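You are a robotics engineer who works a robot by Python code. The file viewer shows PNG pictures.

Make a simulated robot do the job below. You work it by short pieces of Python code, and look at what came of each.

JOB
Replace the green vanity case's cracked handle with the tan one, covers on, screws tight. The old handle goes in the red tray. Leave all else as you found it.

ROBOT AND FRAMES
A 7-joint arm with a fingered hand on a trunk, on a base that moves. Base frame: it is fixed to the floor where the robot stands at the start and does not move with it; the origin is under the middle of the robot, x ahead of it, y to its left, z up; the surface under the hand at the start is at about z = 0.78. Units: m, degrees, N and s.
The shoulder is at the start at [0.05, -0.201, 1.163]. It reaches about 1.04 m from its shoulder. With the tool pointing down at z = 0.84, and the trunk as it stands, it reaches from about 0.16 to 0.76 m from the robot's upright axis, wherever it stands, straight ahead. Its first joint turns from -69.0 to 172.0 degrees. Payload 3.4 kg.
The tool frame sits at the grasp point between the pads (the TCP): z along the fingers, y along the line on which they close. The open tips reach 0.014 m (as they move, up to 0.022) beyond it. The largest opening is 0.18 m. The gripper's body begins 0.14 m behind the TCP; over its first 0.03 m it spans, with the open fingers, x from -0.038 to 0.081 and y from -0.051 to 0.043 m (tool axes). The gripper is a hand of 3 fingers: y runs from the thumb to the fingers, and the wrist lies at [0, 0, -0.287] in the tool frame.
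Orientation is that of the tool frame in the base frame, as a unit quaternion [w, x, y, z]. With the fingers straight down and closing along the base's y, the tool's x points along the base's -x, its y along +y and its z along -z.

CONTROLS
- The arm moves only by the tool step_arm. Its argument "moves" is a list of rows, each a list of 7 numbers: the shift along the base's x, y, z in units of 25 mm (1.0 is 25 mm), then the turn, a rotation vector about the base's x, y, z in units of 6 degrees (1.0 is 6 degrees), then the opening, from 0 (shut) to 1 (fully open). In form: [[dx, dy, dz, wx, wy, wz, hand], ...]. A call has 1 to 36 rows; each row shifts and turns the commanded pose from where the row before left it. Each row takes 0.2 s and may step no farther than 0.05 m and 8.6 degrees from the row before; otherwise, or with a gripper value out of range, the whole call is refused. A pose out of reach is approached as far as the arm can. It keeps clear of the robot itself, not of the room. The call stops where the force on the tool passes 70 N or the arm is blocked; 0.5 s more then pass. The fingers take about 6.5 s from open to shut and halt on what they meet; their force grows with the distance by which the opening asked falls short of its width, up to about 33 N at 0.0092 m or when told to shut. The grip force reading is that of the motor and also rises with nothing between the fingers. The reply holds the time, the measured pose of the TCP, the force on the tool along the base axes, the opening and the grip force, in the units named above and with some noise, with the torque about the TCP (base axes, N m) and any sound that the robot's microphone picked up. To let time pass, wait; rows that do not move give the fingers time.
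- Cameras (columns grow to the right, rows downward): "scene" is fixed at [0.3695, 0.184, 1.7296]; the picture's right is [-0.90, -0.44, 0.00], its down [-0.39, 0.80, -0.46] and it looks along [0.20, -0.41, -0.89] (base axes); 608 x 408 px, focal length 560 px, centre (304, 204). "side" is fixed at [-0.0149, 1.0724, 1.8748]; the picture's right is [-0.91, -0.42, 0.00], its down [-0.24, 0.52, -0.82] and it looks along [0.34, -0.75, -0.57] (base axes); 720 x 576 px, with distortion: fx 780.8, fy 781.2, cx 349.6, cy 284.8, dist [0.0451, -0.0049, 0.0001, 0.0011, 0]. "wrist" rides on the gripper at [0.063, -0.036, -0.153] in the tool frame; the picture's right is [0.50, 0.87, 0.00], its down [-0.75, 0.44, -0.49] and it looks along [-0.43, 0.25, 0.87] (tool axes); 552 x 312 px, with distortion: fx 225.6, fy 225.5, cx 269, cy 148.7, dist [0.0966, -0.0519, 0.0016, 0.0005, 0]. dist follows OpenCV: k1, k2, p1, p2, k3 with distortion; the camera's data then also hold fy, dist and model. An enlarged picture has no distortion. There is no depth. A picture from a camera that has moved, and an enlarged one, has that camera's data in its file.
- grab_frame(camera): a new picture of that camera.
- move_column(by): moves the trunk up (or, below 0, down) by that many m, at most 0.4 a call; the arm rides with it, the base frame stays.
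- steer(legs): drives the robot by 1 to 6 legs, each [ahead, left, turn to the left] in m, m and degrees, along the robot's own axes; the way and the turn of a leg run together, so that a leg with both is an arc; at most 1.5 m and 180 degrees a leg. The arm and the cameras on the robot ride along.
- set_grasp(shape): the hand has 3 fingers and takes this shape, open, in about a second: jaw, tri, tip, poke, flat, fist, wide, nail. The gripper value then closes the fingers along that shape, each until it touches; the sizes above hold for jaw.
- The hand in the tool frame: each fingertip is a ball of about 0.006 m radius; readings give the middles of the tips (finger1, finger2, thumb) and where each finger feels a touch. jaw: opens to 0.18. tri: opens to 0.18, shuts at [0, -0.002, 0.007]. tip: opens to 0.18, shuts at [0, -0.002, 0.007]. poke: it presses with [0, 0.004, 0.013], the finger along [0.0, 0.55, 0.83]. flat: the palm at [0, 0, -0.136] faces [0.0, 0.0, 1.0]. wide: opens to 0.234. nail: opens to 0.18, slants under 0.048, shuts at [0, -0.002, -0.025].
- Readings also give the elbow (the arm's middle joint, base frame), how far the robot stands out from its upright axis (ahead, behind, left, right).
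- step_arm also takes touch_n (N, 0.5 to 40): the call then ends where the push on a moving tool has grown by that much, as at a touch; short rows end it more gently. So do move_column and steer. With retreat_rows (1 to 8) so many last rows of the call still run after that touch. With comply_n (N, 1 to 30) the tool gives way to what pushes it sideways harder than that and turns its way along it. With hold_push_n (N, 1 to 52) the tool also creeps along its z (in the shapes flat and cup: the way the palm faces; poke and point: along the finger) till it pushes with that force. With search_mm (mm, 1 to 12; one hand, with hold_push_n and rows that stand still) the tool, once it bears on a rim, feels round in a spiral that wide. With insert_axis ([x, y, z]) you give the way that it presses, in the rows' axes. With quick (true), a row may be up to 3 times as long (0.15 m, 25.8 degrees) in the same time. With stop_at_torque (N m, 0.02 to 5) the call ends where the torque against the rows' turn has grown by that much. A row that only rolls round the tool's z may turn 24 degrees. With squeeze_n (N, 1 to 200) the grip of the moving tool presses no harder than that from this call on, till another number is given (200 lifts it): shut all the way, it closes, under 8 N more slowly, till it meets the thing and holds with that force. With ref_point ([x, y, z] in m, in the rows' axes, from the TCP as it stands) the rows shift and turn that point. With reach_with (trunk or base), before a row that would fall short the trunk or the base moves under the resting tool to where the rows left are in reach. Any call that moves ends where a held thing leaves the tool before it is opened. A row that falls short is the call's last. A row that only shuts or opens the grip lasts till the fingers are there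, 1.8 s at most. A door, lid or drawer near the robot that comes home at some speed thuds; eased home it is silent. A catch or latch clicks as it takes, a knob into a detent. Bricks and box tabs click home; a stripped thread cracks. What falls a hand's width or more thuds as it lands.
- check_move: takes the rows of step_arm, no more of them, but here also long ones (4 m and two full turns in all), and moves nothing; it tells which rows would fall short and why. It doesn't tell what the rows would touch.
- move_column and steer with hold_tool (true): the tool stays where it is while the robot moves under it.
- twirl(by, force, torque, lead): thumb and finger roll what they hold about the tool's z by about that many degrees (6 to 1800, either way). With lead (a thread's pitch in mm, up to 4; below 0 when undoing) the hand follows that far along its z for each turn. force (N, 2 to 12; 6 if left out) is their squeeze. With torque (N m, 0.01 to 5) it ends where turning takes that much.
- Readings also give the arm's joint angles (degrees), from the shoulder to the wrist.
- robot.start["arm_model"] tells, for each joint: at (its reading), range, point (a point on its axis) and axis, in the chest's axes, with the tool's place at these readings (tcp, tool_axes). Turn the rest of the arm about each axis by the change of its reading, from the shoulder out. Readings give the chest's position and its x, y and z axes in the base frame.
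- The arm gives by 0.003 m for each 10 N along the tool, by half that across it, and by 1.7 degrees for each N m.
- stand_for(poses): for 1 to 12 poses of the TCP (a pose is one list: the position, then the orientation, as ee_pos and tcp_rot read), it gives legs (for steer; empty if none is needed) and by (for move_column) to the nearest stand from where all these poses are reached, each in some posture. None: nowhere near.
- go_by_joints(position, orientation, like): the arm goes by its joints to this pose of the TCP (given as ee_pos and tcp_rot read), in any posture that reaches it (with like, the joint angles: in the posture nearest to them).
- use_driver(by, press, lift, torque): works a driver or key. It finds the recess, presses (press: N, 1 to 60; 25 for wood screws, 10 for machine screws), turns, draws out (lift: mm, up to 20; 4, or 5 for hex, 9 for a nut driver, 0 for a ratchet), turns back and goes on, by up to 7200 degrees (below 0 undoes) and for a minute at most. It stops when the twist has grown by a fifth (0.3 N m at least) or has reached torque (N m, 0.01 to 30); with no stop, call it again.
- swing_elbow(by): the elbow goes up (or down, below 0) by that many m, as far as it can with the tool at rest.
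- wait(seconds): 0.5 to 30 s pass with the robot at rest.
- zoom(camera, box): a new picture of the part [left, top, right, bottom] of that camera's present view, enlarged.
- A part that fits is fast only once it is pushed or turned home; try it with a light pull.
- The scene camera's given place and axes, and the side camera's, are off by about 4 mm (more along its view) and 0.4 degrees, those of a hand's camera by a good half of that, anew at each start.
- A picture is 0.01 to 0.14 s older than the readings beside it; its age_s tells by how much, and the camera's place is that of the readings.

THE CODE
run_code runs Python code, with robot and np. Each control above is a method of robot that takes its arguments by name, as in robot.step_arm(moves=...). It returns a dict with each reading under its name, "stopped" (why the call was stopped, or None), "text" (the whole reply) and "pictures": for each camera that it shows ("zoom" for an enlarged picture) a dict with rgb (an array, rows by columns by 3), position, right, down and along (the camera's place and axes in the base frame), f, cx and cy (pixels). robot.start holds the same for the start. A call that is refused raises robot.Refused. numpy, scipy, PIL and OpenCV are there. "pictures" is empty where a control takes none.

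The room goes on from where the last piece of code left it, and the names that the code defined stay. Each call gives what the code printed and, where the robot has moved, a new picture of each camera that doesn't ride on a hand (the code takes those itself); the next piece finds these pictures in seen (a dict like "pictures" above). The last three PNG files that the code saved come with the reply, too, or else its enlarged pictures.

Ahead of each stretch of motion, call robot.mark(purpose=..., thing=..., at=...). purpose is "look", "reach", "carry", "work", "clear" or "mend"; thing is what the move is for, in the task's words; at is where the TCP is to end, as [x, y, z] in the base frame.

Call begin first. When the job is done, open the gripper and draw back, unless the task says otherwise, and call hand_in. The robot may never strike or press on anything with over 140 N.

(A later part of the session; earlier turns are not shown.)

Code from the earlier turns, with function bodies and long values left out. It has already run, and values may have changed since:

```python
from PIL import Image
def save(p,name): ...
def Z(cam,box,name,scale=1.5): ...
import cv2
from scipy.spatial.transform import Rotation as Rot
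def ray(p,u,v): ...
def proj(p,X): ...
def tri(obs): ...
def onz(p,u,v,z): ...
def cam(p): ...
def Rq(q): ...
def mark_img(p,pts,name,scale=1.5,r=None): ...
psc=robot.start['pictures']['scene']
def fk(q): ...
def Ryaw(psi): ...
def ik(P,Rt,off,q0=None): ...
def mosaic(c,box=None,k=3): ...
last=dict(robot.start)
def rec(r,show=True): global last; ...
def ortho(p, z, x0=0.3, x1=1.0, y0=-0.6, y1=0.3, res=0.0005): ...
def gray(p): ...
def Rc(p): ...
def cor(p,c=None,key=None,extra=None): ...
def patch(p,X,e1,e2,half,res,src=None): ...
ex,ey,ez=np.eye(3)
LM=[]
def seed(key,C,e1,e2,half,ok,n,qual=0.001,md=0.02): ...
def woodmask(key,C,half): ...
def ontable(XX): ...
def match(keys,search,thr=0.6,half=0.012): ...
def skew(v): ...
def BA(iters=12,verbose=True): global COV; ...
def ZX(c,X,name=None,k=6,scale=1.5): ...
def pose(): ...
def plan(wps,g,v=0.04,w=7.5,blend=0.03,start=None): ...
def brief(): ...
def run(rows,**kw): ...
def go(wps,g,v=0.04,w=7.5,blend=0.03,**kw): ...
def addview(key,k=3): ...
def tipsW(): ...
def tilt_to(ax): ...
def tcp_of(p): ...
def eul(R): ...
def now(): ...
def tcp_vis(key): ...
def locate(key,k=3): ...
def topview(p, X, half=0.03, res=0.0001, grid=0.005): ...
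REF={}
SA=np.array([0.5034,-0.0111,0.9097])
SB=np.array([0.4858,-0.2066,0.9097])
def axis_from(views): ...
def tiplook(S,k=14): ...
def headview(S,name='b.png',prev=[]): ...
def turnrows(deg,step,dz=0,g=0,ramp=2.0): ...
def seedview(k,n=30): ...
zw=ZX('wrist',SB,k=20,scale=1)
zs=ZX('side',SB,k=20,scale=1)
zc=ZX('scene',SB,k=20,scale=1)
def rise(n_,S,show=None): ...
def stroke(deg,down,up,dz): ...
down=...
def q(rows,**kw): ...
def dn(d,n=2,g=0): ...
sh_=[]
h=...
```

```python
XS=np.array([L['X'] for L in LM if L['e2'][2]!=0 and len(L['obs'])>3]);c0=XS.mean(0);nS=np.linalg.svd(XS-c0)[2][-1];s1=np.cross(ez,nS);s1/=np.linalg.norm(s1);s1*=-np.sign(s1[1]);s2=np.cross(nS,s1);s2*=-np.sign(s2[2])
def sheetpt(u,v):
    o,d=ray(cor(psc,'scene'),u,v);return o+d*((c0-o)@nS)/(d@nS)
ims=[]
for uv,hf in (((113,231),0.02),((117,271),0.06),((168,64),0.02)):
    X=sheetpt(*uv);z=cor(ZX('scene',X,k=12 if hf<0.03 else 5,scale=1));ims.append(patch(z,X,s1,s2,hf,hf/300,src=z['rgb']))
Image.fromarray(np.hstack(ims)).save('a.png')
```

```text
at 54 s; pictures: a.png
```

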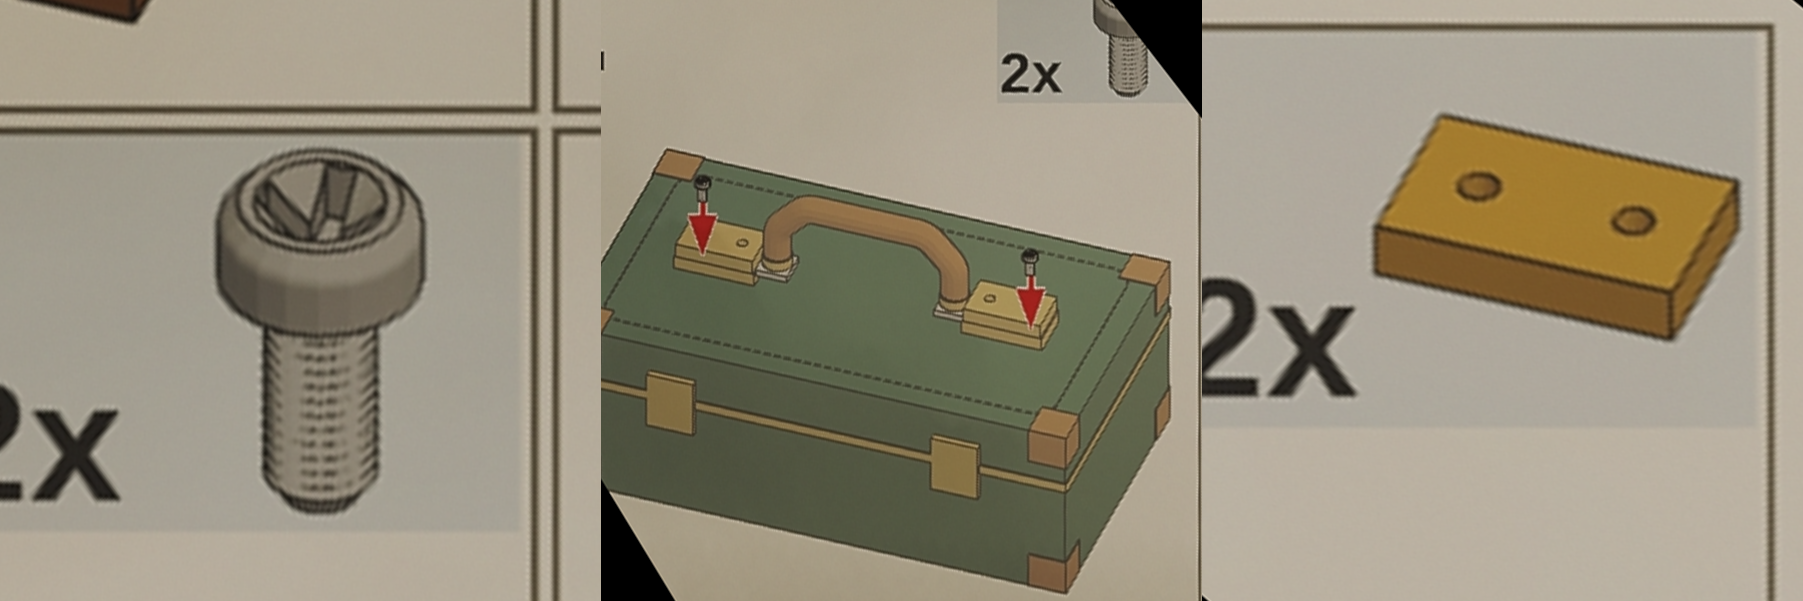

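```python
sh_=[]
r=q(dn(-0.0075)+turnrows(-285,23.8));print(rise('B',SB,sh_))
r=q(dn(0.007)+turnrows(285,23.8),hold_push_n=7);h2=rise('B',SB,sh_);print('   rise',h2)
Image.fromarray(np.hstack(sh_)).save('b.png');a,b,c=tiplook(SB)
```

```text
58.1 [ 0.4879 -0.209   1.0628] [6.95 0.11 0.42] F [0.1, 0.4, -1.0] T [-0.03, 0.05, 0.02] gap 0.0249 []
(0.002, 0.0001, 0.95)
62.2 [ 0.487  -0.2076  1.0562] [-68.39  -0.44  -0.07] F [-0.6, 0.0, 7.9] T [0.02, 0.04, 0.02] gap 0.0254 []
   rise (0.0023, 0.0001, 0.92)
[(408, 608, 3), (579, 720, 3), (315, 552, 3)]
at 62 s; pictures: scene, side, b.png, a.png
```

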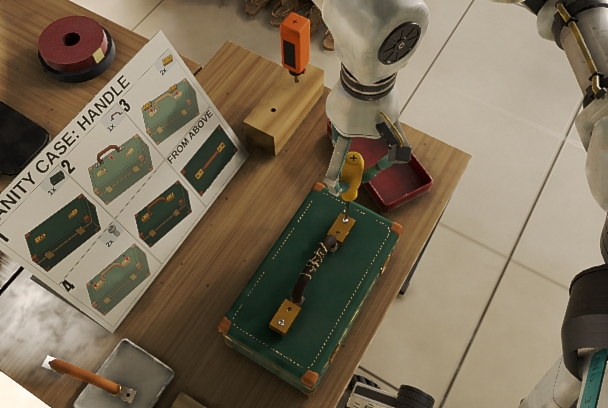

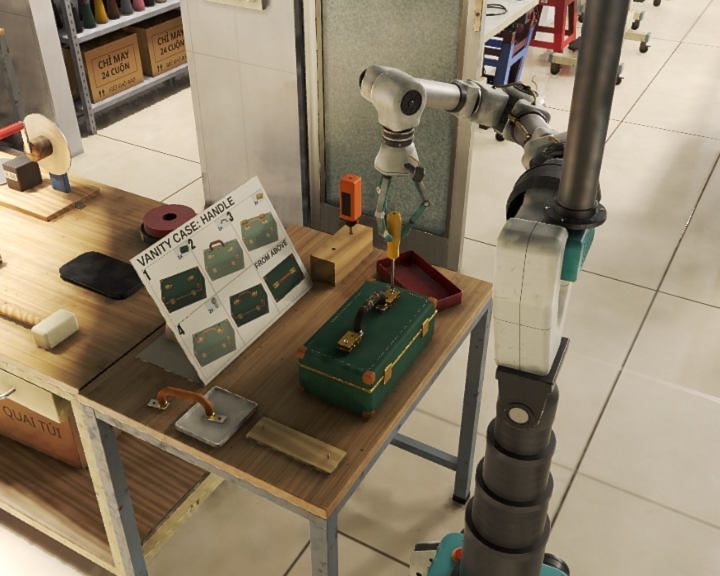

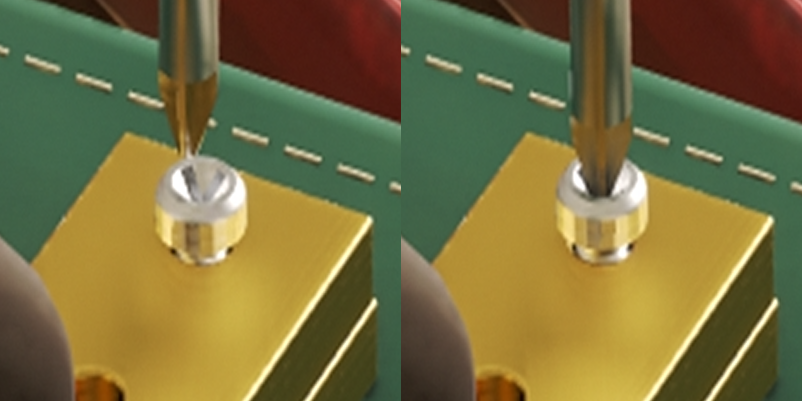

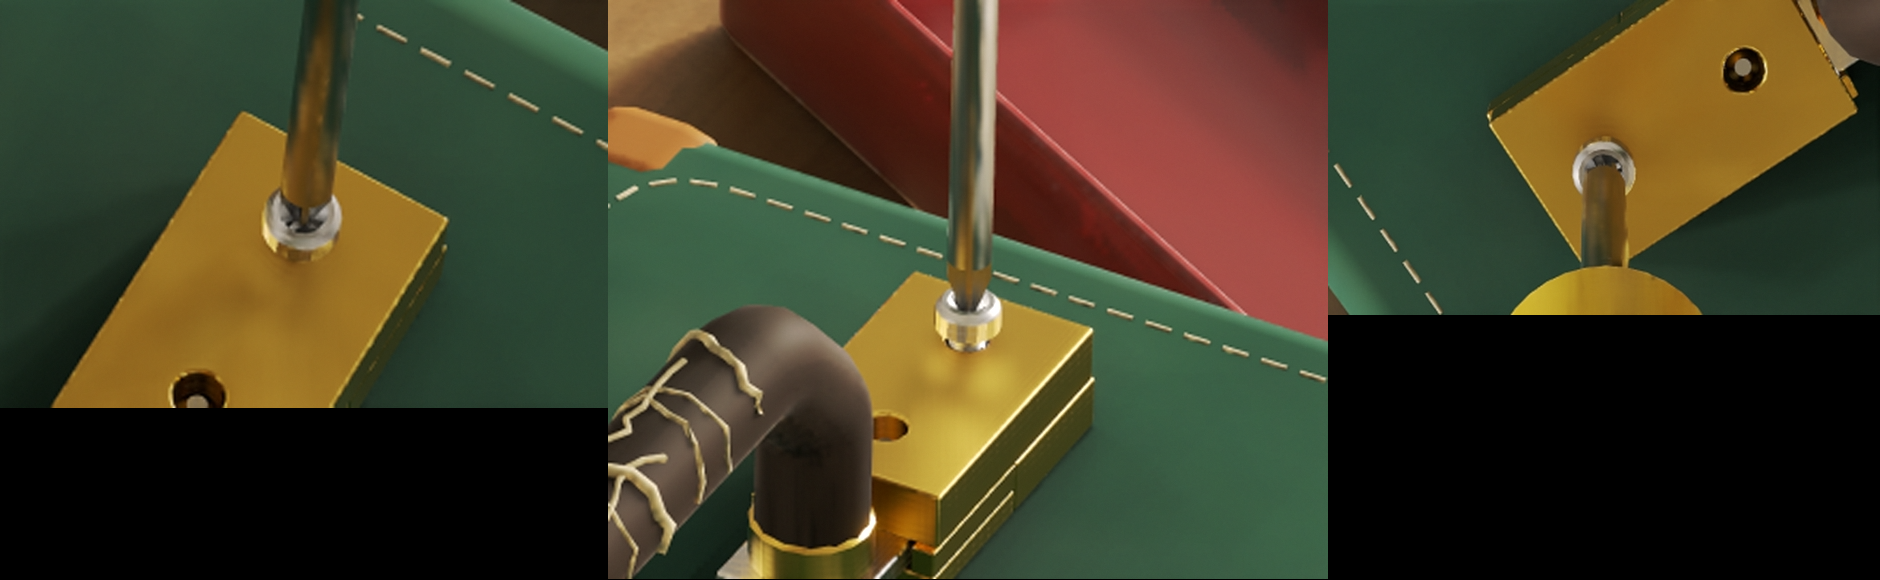

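```python
def crossview(S,name='a.png'):
    zs=[cor(ZX(c,S,k=20,scale=1)) for c in ('wrist','scene','side')]
    im=np.hstack([topview(z,S,0.008,0.00003,0) for z in zs]);
    if name: Image.fromarray(im).save(name)
    return im
im1=crossview(SB+[0,0,0.0023])
```

```text
at 62 s; pictures: a.png
```

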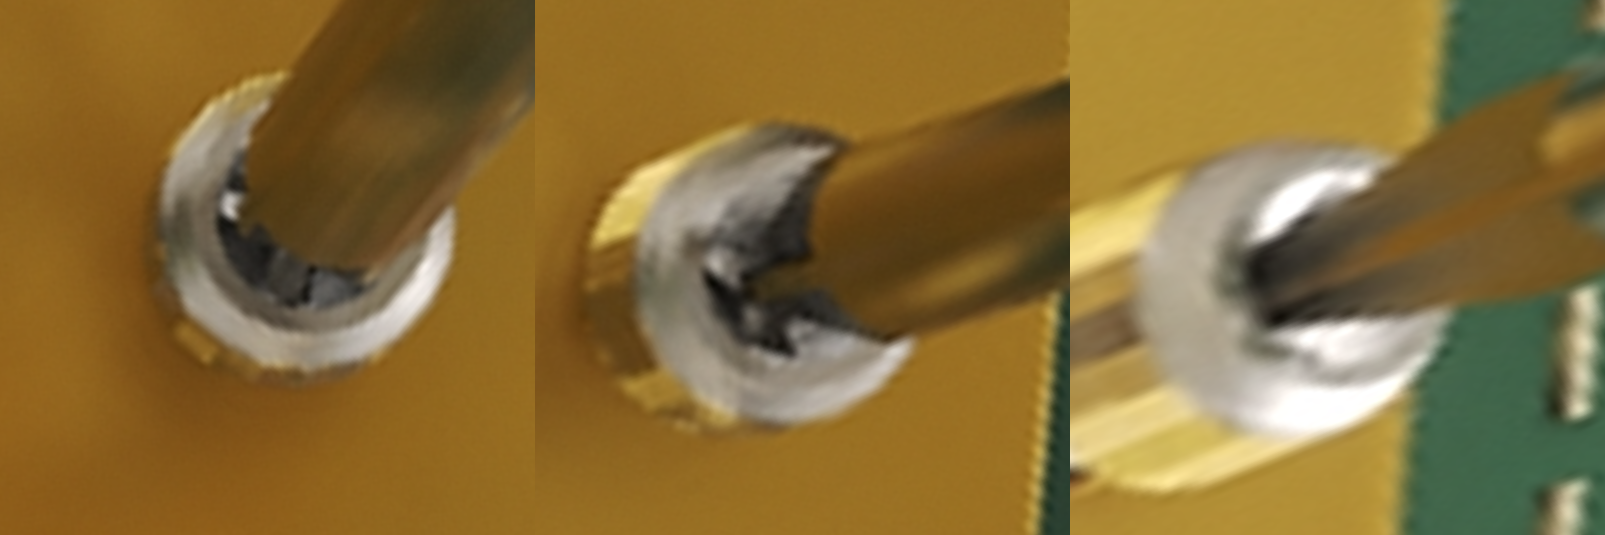

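```python
def stroke2(deg,F,Fwant=11,lift=0.008,dz=0.0006,dxy=(0,0)):
    extra=np.clip((Fwant-F)*0.0003,-0.002,0.002)
    d=dn(lift+extra,3)
    d=[[dxy[0]/0.025*w,dxy[1]/0.025*w]+d[0][2:] for w in (1,0,0)]
    return dn(-lift)+turnrows(-deg,23.8)+d+turnrows(deg,23.8,dz,ramp=3)
sh_=[];h=h2
for i in range(3):
    r=q(stroke2(285,last['contact_force'][2]));h2=rise('B',SB,sh_);print('   rise',h2)
    if r['stopped'] or h2[0]-h[0]<0.0003: h=h2;break
    h=h2
Image.fromarray(np.hstack(sh_)).save('b.png');im1=crossview(SB+[0,0,h[0]])
```

```text
69.3 [ 0.4868 -0.2064  1.0586] [-68.24  -0.2    0.19] F [-0.9, -0.8, 14.1] T [0.0, 0.03, -0.01] gap 0.0264 []
   rise (0.0029000000000000002, 0.0, 0.93)
76.4 [ 0.4876 -0.2075  1.0597] [-68.66  -0.24   0.28] F [-1.0, 0.2, 12.8] T [0.09, 0.1, 0.03] gap 0.0255 []
   rise (0.0026000000000000003, -0.0001, 0.75)
at 76 s; pictures: scene, side, b.png, a.png
```

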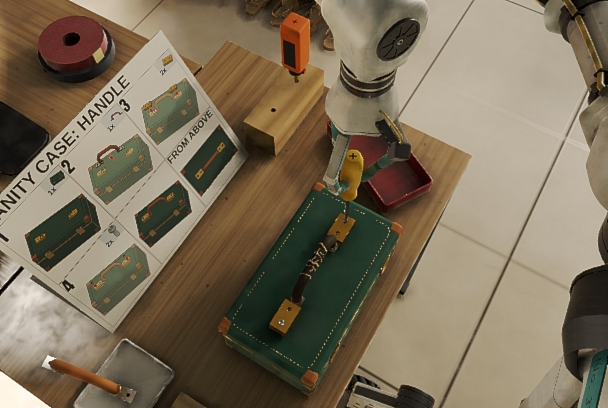

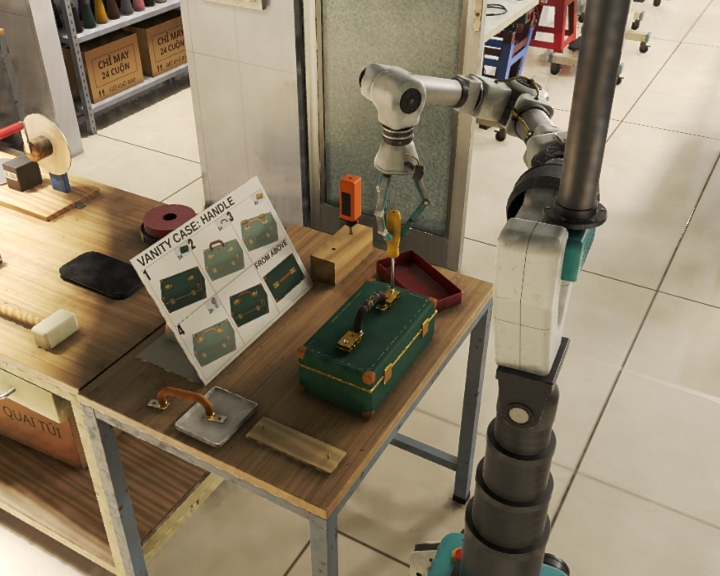

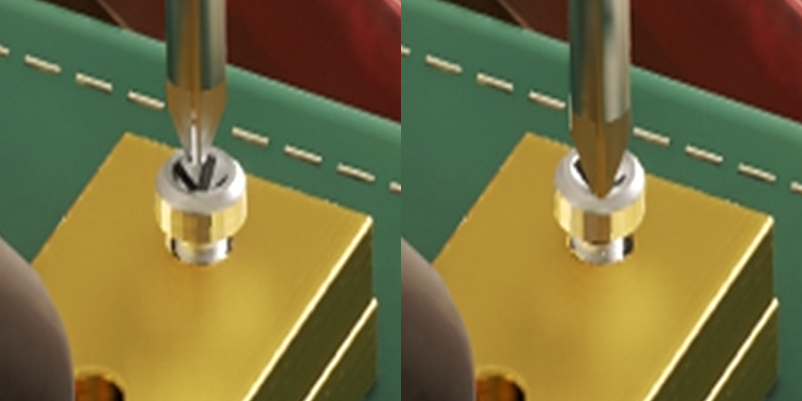

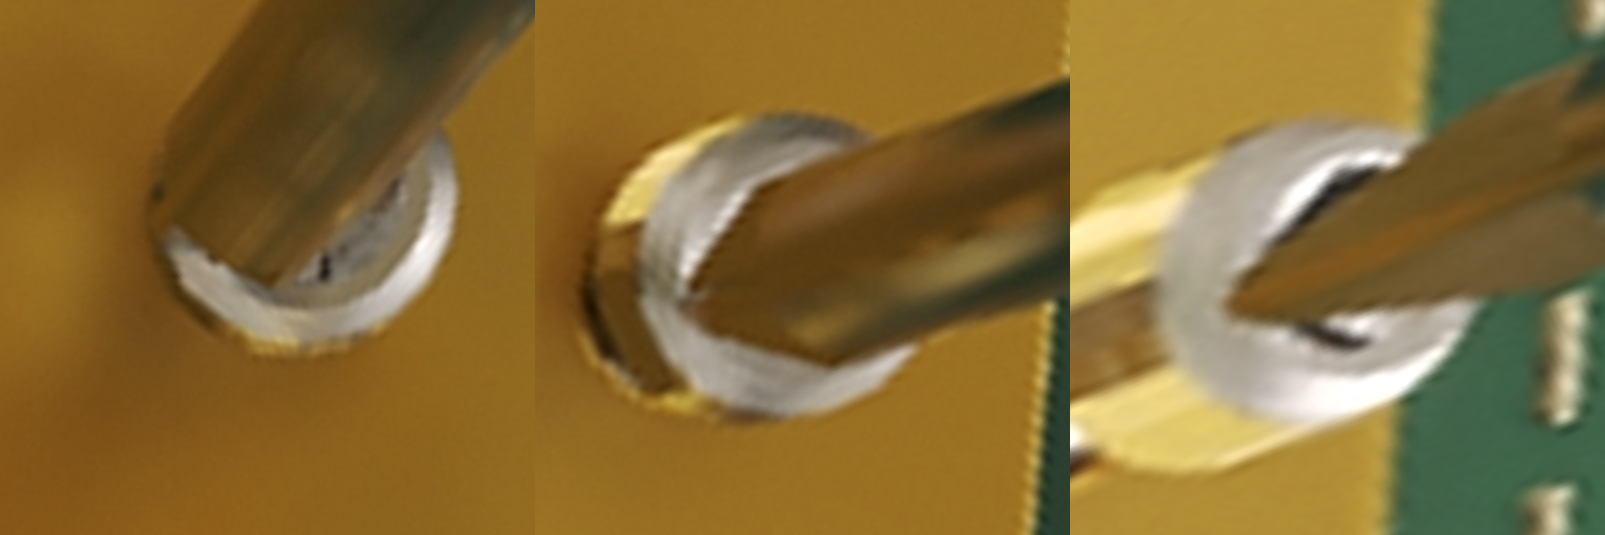

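```python
r=q(dn(-0.010,3)+turnrows(-285,23.8));sh_=[];print(rise('B',SB,sh_))
Image.fromarray(np.hstack(sh_)).save('b.png');im1=crossview(SB+[0,0,0.0029],'c.png');a,b,c=tiplook(SB)
```

```text
80.3 [ 0.4861 -0.2077  1.0646] [ 6.75 -0.17  0.42] F [-0.2, 0.7, -0.7] T [-0.03, -0.04, 0.01] gap 0.0255 []
(0.0033, -0.00030000000000000003, 0.94)
[(408, 608, 3), (579, 720, 3), (315, 552, 3)]
at 80 s; pictures: scene, side, b.png, c.png, a.png
```

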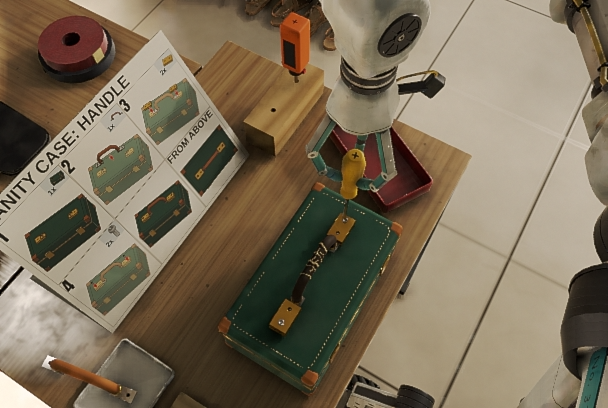

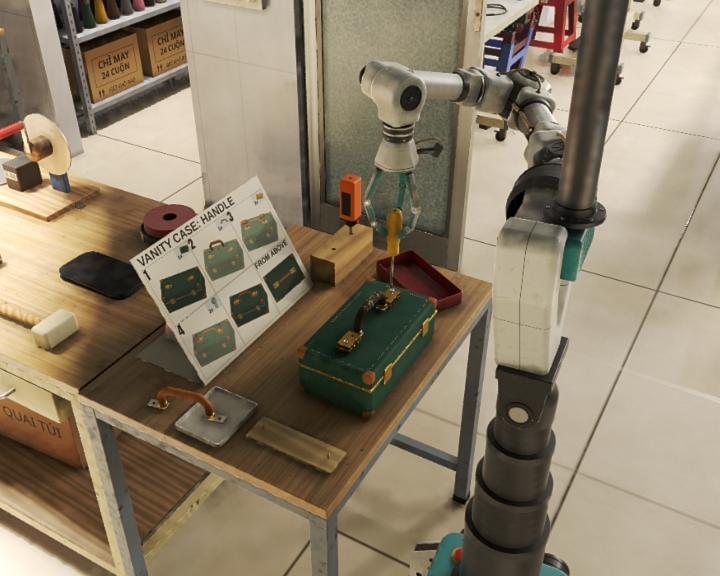

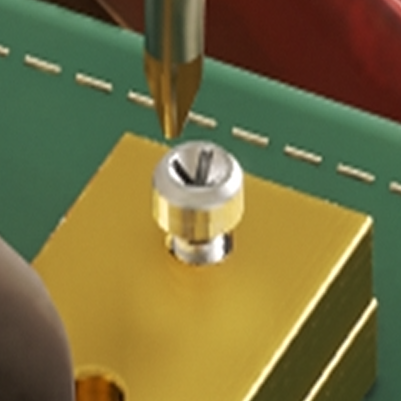

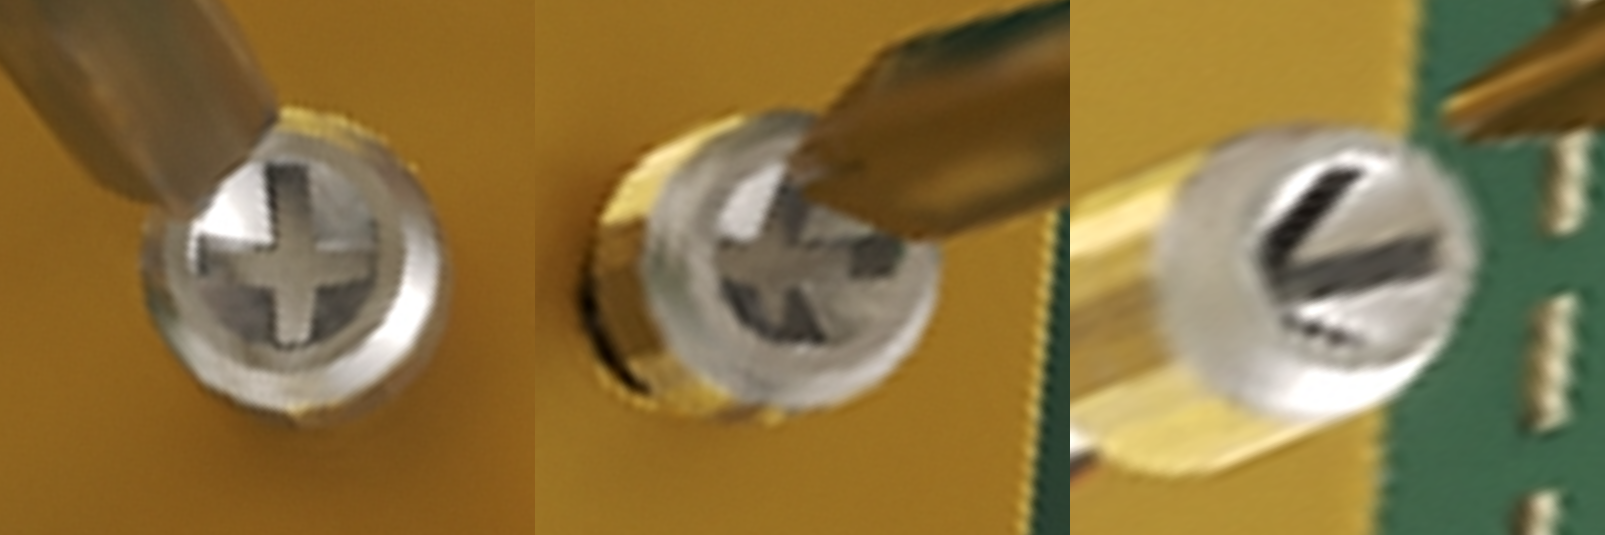

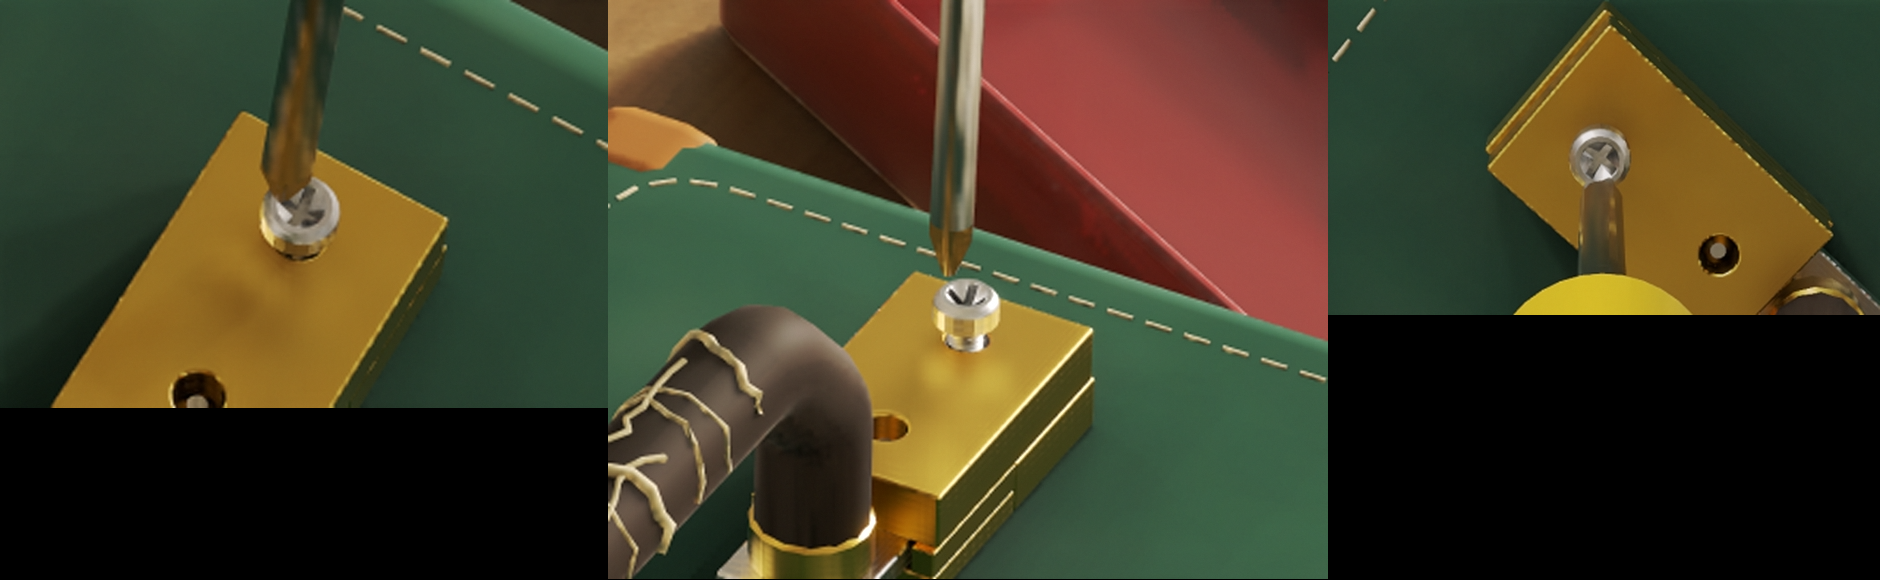

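```python
tip=tri([(a,281,199),(b,948-608,276)]);hd=tri([(a,301,208),(b,966.5-608,294)]);print(tip,hd,hd[0]-SB)
d=hd[0]-tip[0];print(d)
r=q([[d[0]/0.025,d[1]/0.025,0,0,0,0,0],[0]*7]);a,b,c=tiplook(SB)
```

```text
(array([ 0.488 , -0.2047,  0.9165]), array([0., 0.])) (array([ 0.4859, -0.2063,  0.9131]), array([0., 0.])) [0.0001 0.0003 0.0034]
[-0.0021 -0.0016 -0.0034]
81.4 [ 0.4845 -0.2093  1.0648] [ 6.9  -0.13  0.38] F [0.1, -0.1, -0.3] T [0.0, 0.0, 0.0] gap 0.0255 []
[(408, 608, 3), (579, 720, 3), (315, 552, 3)]
at 81 s; pictures: scene, side, a.png
```

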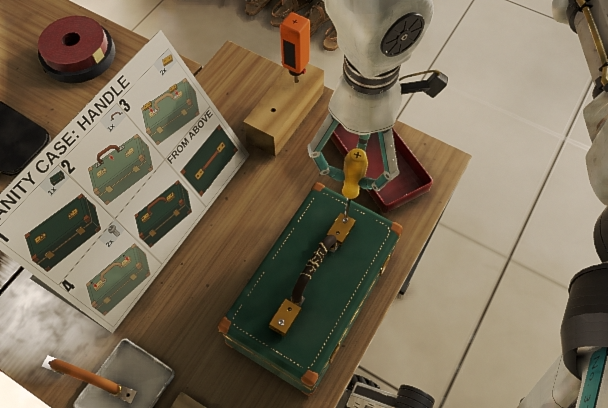

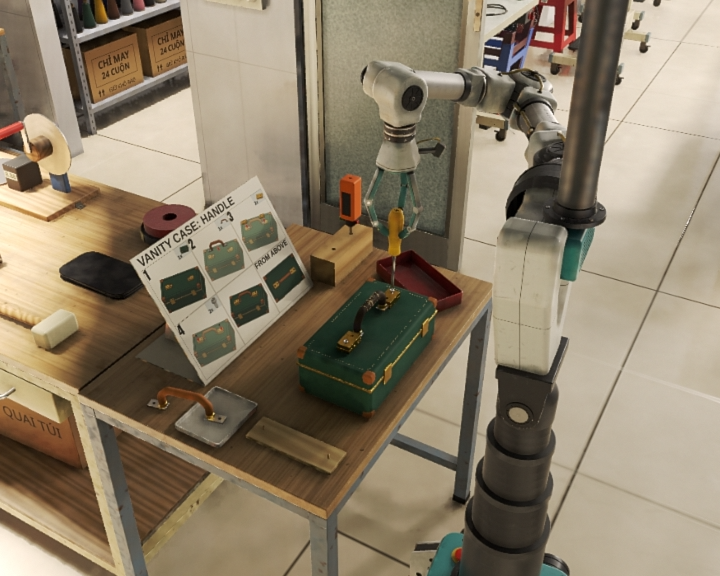

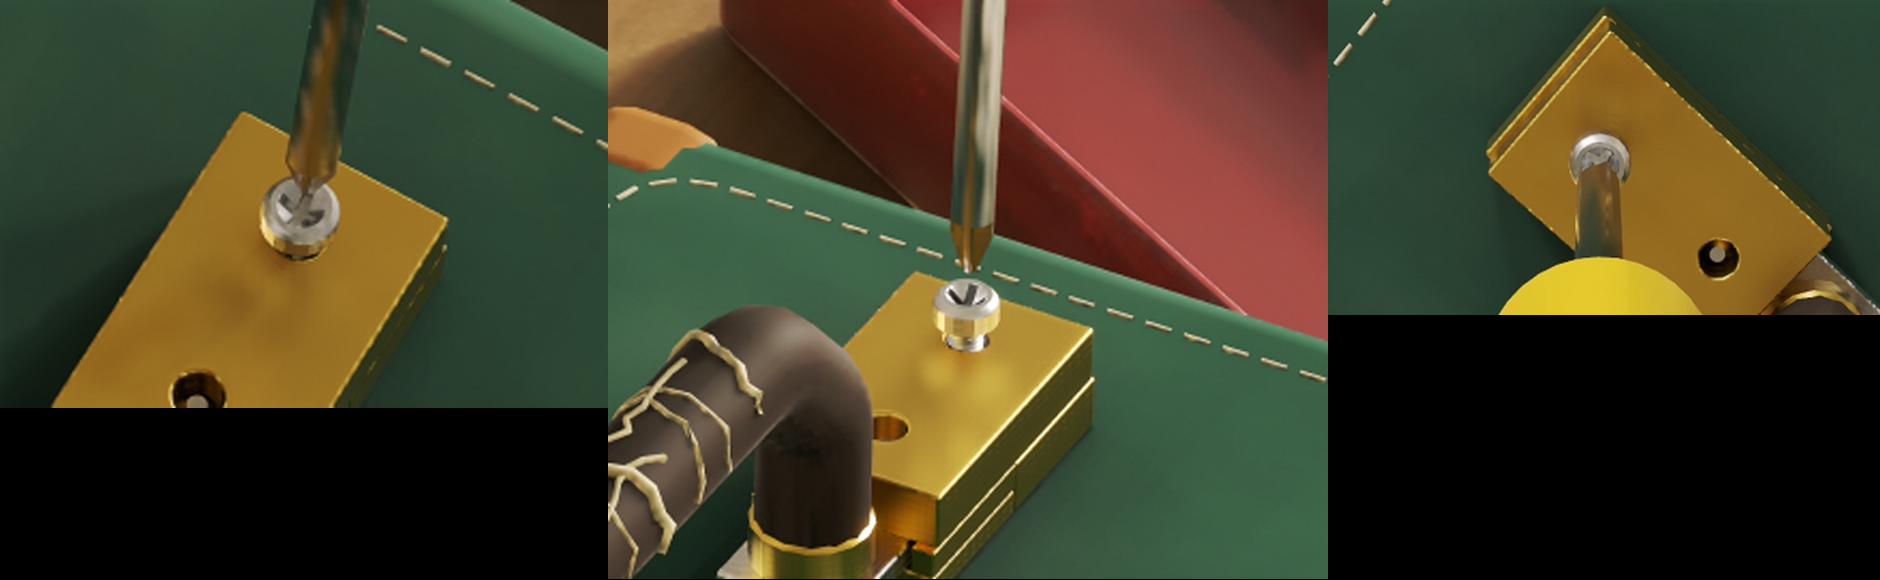

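```python
TPL=dict(a=a,b=b,c=c,tip=tri([(a,303,196),(b,968-608,273)])[0]);print(TPL['tip']-hd[0])
r=q(dn(0.0085,3)+[[0]*7,[0.0016/0.025,0.0013/0.025,0,0,0,1,0]]+turnrows(264,23.8,0.0003));sh_=[];print(rise('B',SB,sh_))
Image.fromarray(np.hstack(sh_)).save('b.png');im1=crossview(SB+[0,0,0.0032],'c.png')
```

```text
[-0.0001  0.0002  0.0037]
85.7 [ 0.4864 -0.2081  1.058 ] [-83.69   0.15  -0.1 ] F [-0.4, -0.5, 6.2] T [0.03, 0.05, -0.03] gap 0.0256 []
(0.0033, 0.0002, 0.87)
at 86 s; pictures: scene, side, b.png, c.png
```

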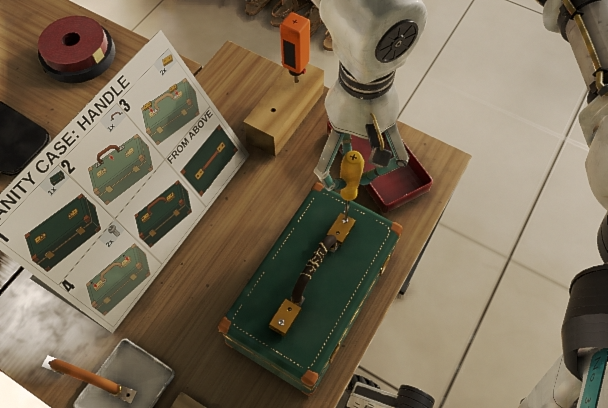

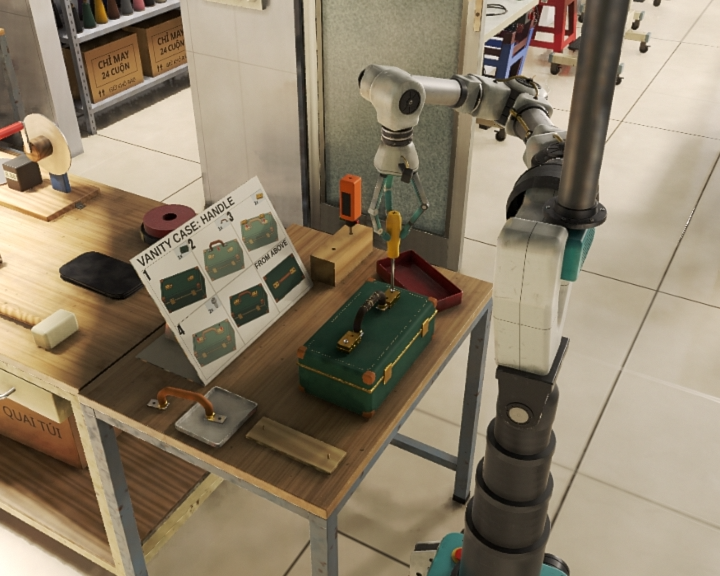

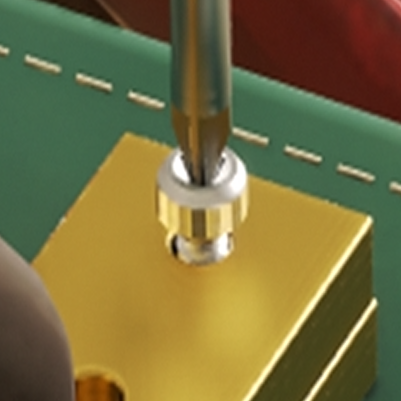

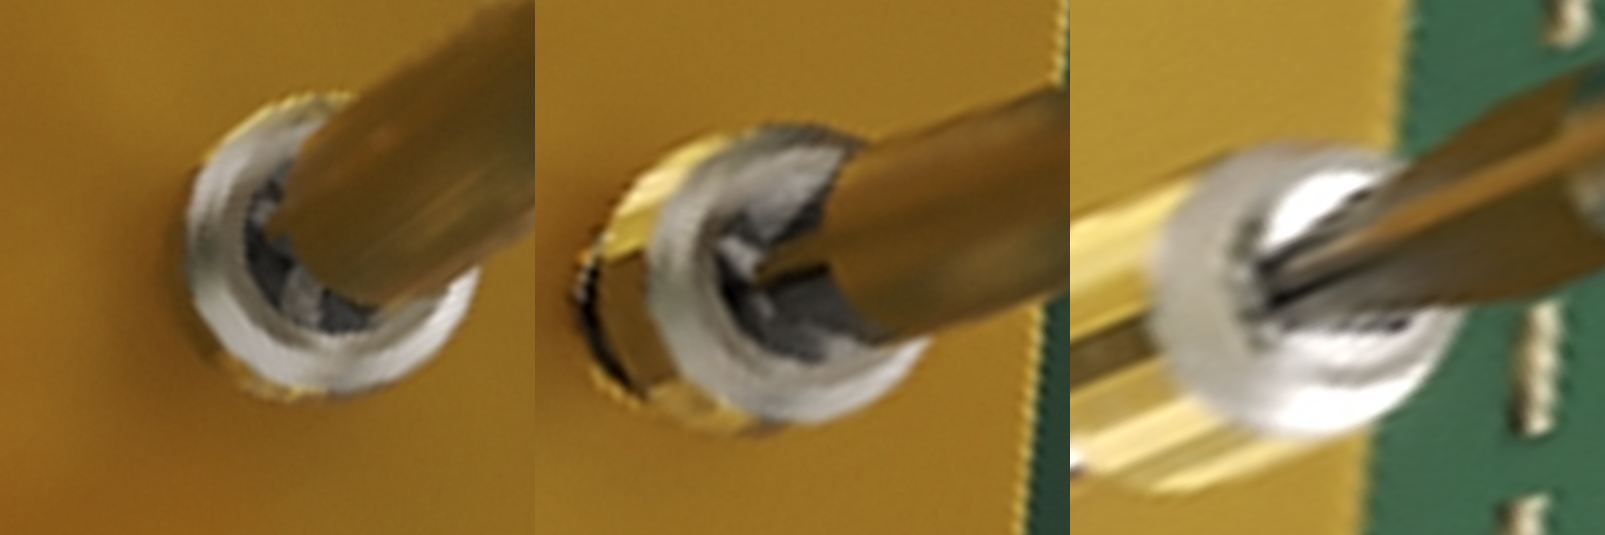

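```python
robot.mark(purpose='carry',thing='yellow screwdriver to the left cover screw',at=[0.504,-0.012,1.061])
P,R=now();Pe=P+(SA-SB)+[0,0,0.005]
def rz(d): return Rot.from_euler('z',d,degrees=True).as_matrix()
rows=dn(-0.012,2)+plan([(P+[-0.012,0.01,0.06],rz(-45)@R),(Pe+[-0.012,-0.008,0.056],rz(-150)@R),(Pe+[0,0,0.006],rz(-191.8)@R)],0,v=0.03,w=18,blend=0.025,start=(P+[0,0,0.012],R))+dn(0.006,2)
print(len(rows),robot.check_move(moves=rows)['text'])
r=q(rows,quick=True);print(last['joint angles'])
a,b,c=tiplook(SA)
```

```text
17 every row is in reach
fingertips at the last pose, as now bent (base frame): [[0.495, -0.027, 1.055], [0.497, 0.002, 1.055], [0.52, -0.014, 1.054]]
90.8 [ 0.504  -0.0126  1.0605] [85.21  0.11  0.16] F [0.1, -1.2, -0.9] T [0.0, -0.01, 0.01] gap 0.0257 []
[102.8, 36.7, -89.2, 117.7, -78.5, 92.5, 86.4]
[(408, 608, 3), (579, 720, 3), (315, 552, 3)]
at 91 s; pictures: scene, side, a.png
```

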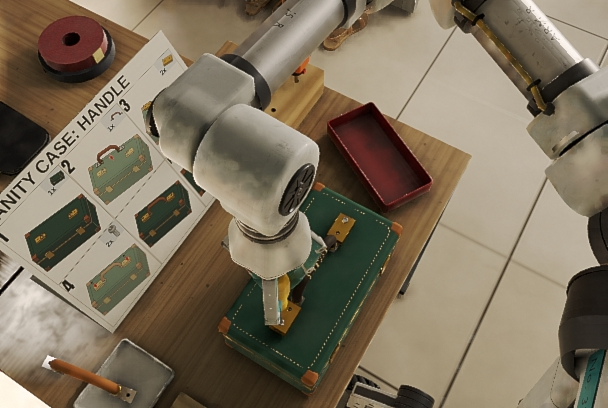

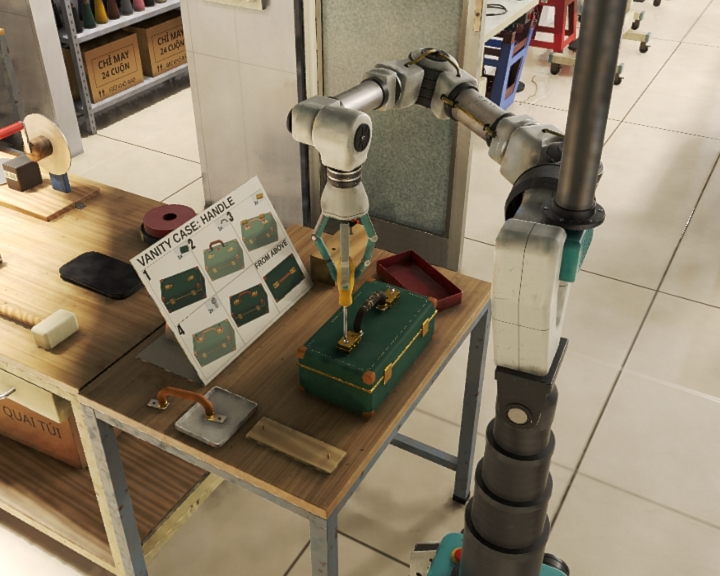

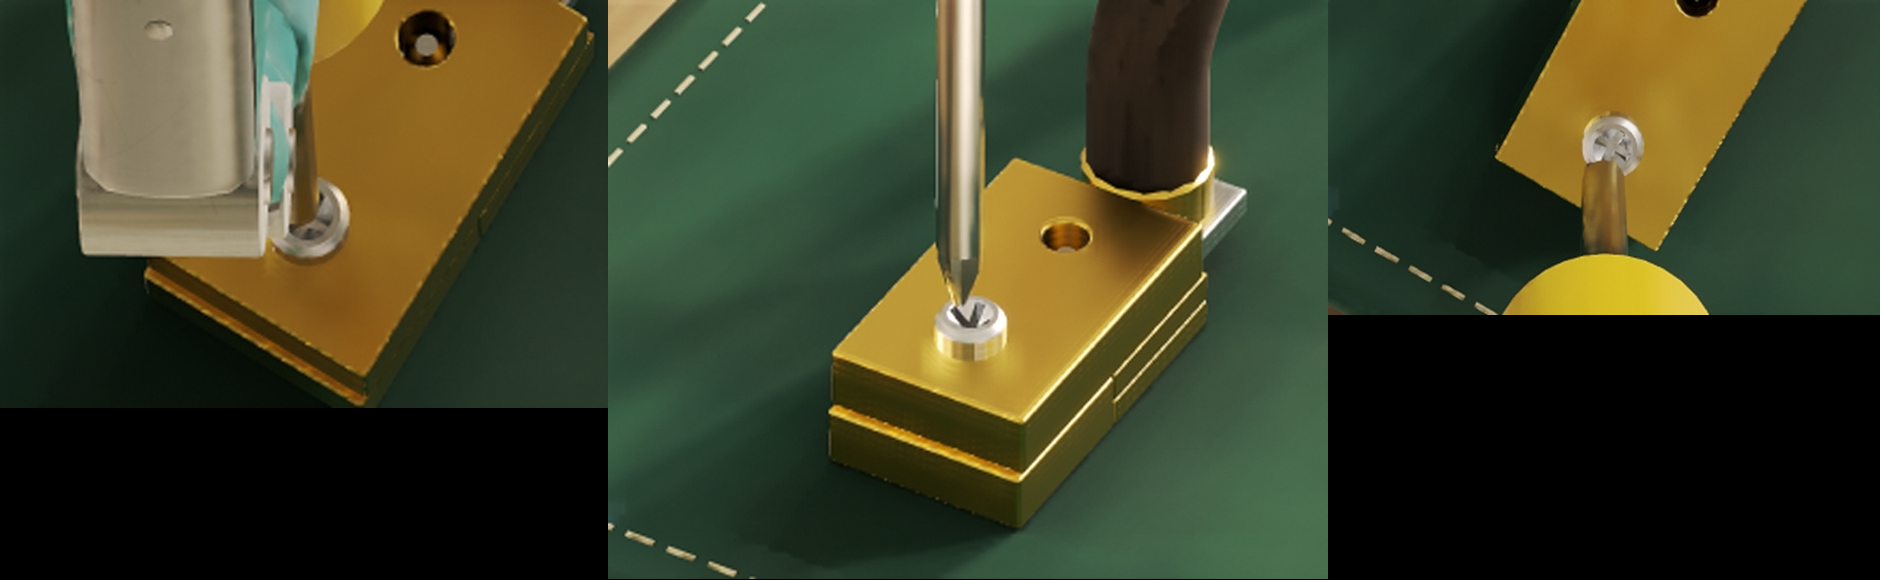

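```python
tip=tri([(b,962.5-608,305),(c,1606-1328,162)]);hd=tri([(b,971-608,313),(c,1613-1328,148)]);print(tip,hd,tip[0]-hd[0])
```

```text
(array([ 0.5034, -0.0106,  0.9115]), array([0.0005, 0.0005])) (array([ 0.5031, -0.0123,  0.9091]), array([0.0005, 0.0005])) [0.0003 0.0017 0.0024]
at 91 s; pictures: none, as the robot has not moved
```

```python
robot.mark(purpose='work',thing='undo the left cover screw',at=[0.504,-0.013,1.055])
r=q([[-0.0003/0.025,-0.0017/0.025,0,0,0,0,0]]+dn(0.0075,3)+[[0]*7]*2)
ims=[crossview(SA,None)]
for i in range(3):
    r=q([[0,0,0,0,0,0.8,0]]);ims.append(crossview(SA,None))
Image.fromarray(np.vstack(ims)).resize((1070,1427)).save('a.png')
```

```text
92.7 [ 0.5029 -0.0153  1.0559] [85.06  0.04  0.24] F [-0.9, 0.1, 3.3] T [0.04, 0.01, 0.01] gap 0.0257 ['mean force: [-0.05, -0.13, 3.14]']
93.6 [ 0.5034 -0.0148  1.055 ] [89.44  0.12  0.27] F [-0.9, -0.1, 4.9] T [0.02, -0.02, 0.02] gap 0.0258 []
94.5 [ 0.5041 -0.0145  1.0546] [94.38  0.19  0.46] F [0.0, 0.0, 6.2] T [0.01, -0.02, -0.08] gap 0.0257 []
95.4 [ 0.5028 -0.0147  1.0556] [99.14 -0.08  0.06] F [-0.5, 0.3, 5.0] T [0.0, -0.03, -0.01] gap 0.0257 []
at 95 s; pictures: scene, side, a.png
```

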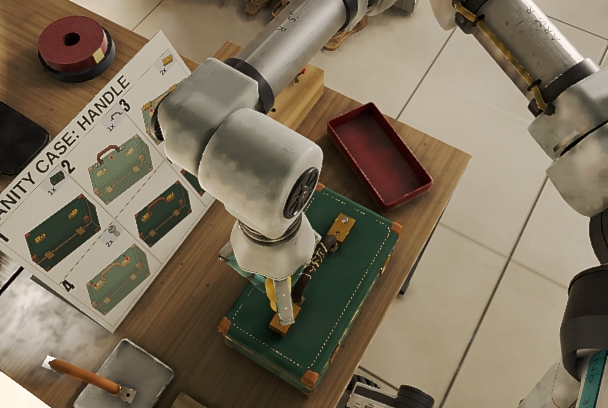

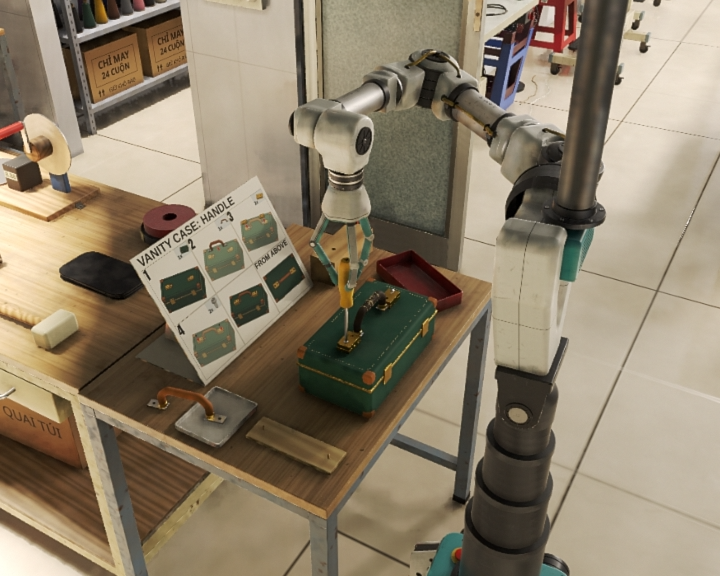

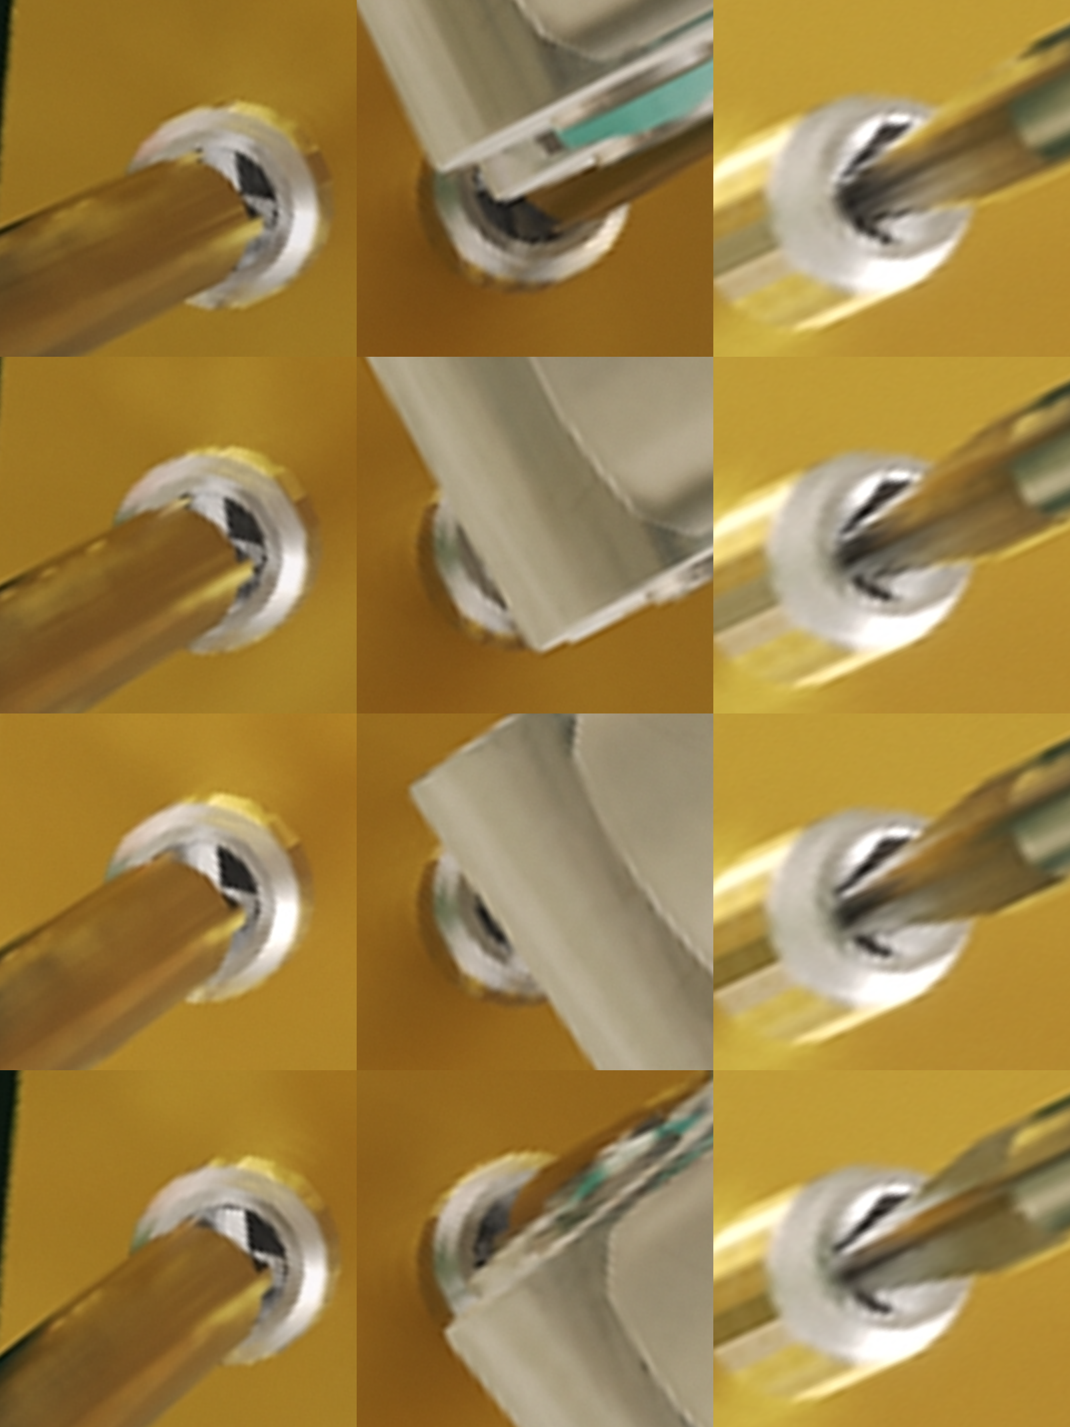

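```python
r=q([[0,0.001/0.025,0,0,0,-1.2,0],[0,0,-0.06,0,0,-1.2,0],[0,0,-0.06,0,0,0,0],[0]*7,[0]*7],hold_push_n=15)
ims=[crossview(SA,None)]
for i in range(2):
    r=q([[0,0,0,0,0,1.1,0]]);ims.append(crossview(SA,None))
Image.fromarray(np.vstack(ims)).resize((1070,1070)).save('a.png')
```

```text
97.1 [ 0.5033 -0.0125  1.0537] [85.21 -0.08  0.28] F [0.1, -0.4, 14.7] T [-0.07, -0.04, 0.02] gap 0.0258 ['mean force: [-0.18, -0.14, 15.34]']
98.0 [ 0.5034 -0.0109  1.0551] [91.3   0.12  0.31] F [-0.8, 0.2, 14.6] T [-0.02, 0.0, -0.03] gap 0.0258 []
98.9 [ 0.5053 -0.0135  1.0545] [97.92  0.22  0.28] F [0.8, 0.8, 13.8] T [-0.02, -0.02, 0.02] gap 0.0258 []
at 99 s; pictures: scene, side, a.png
```

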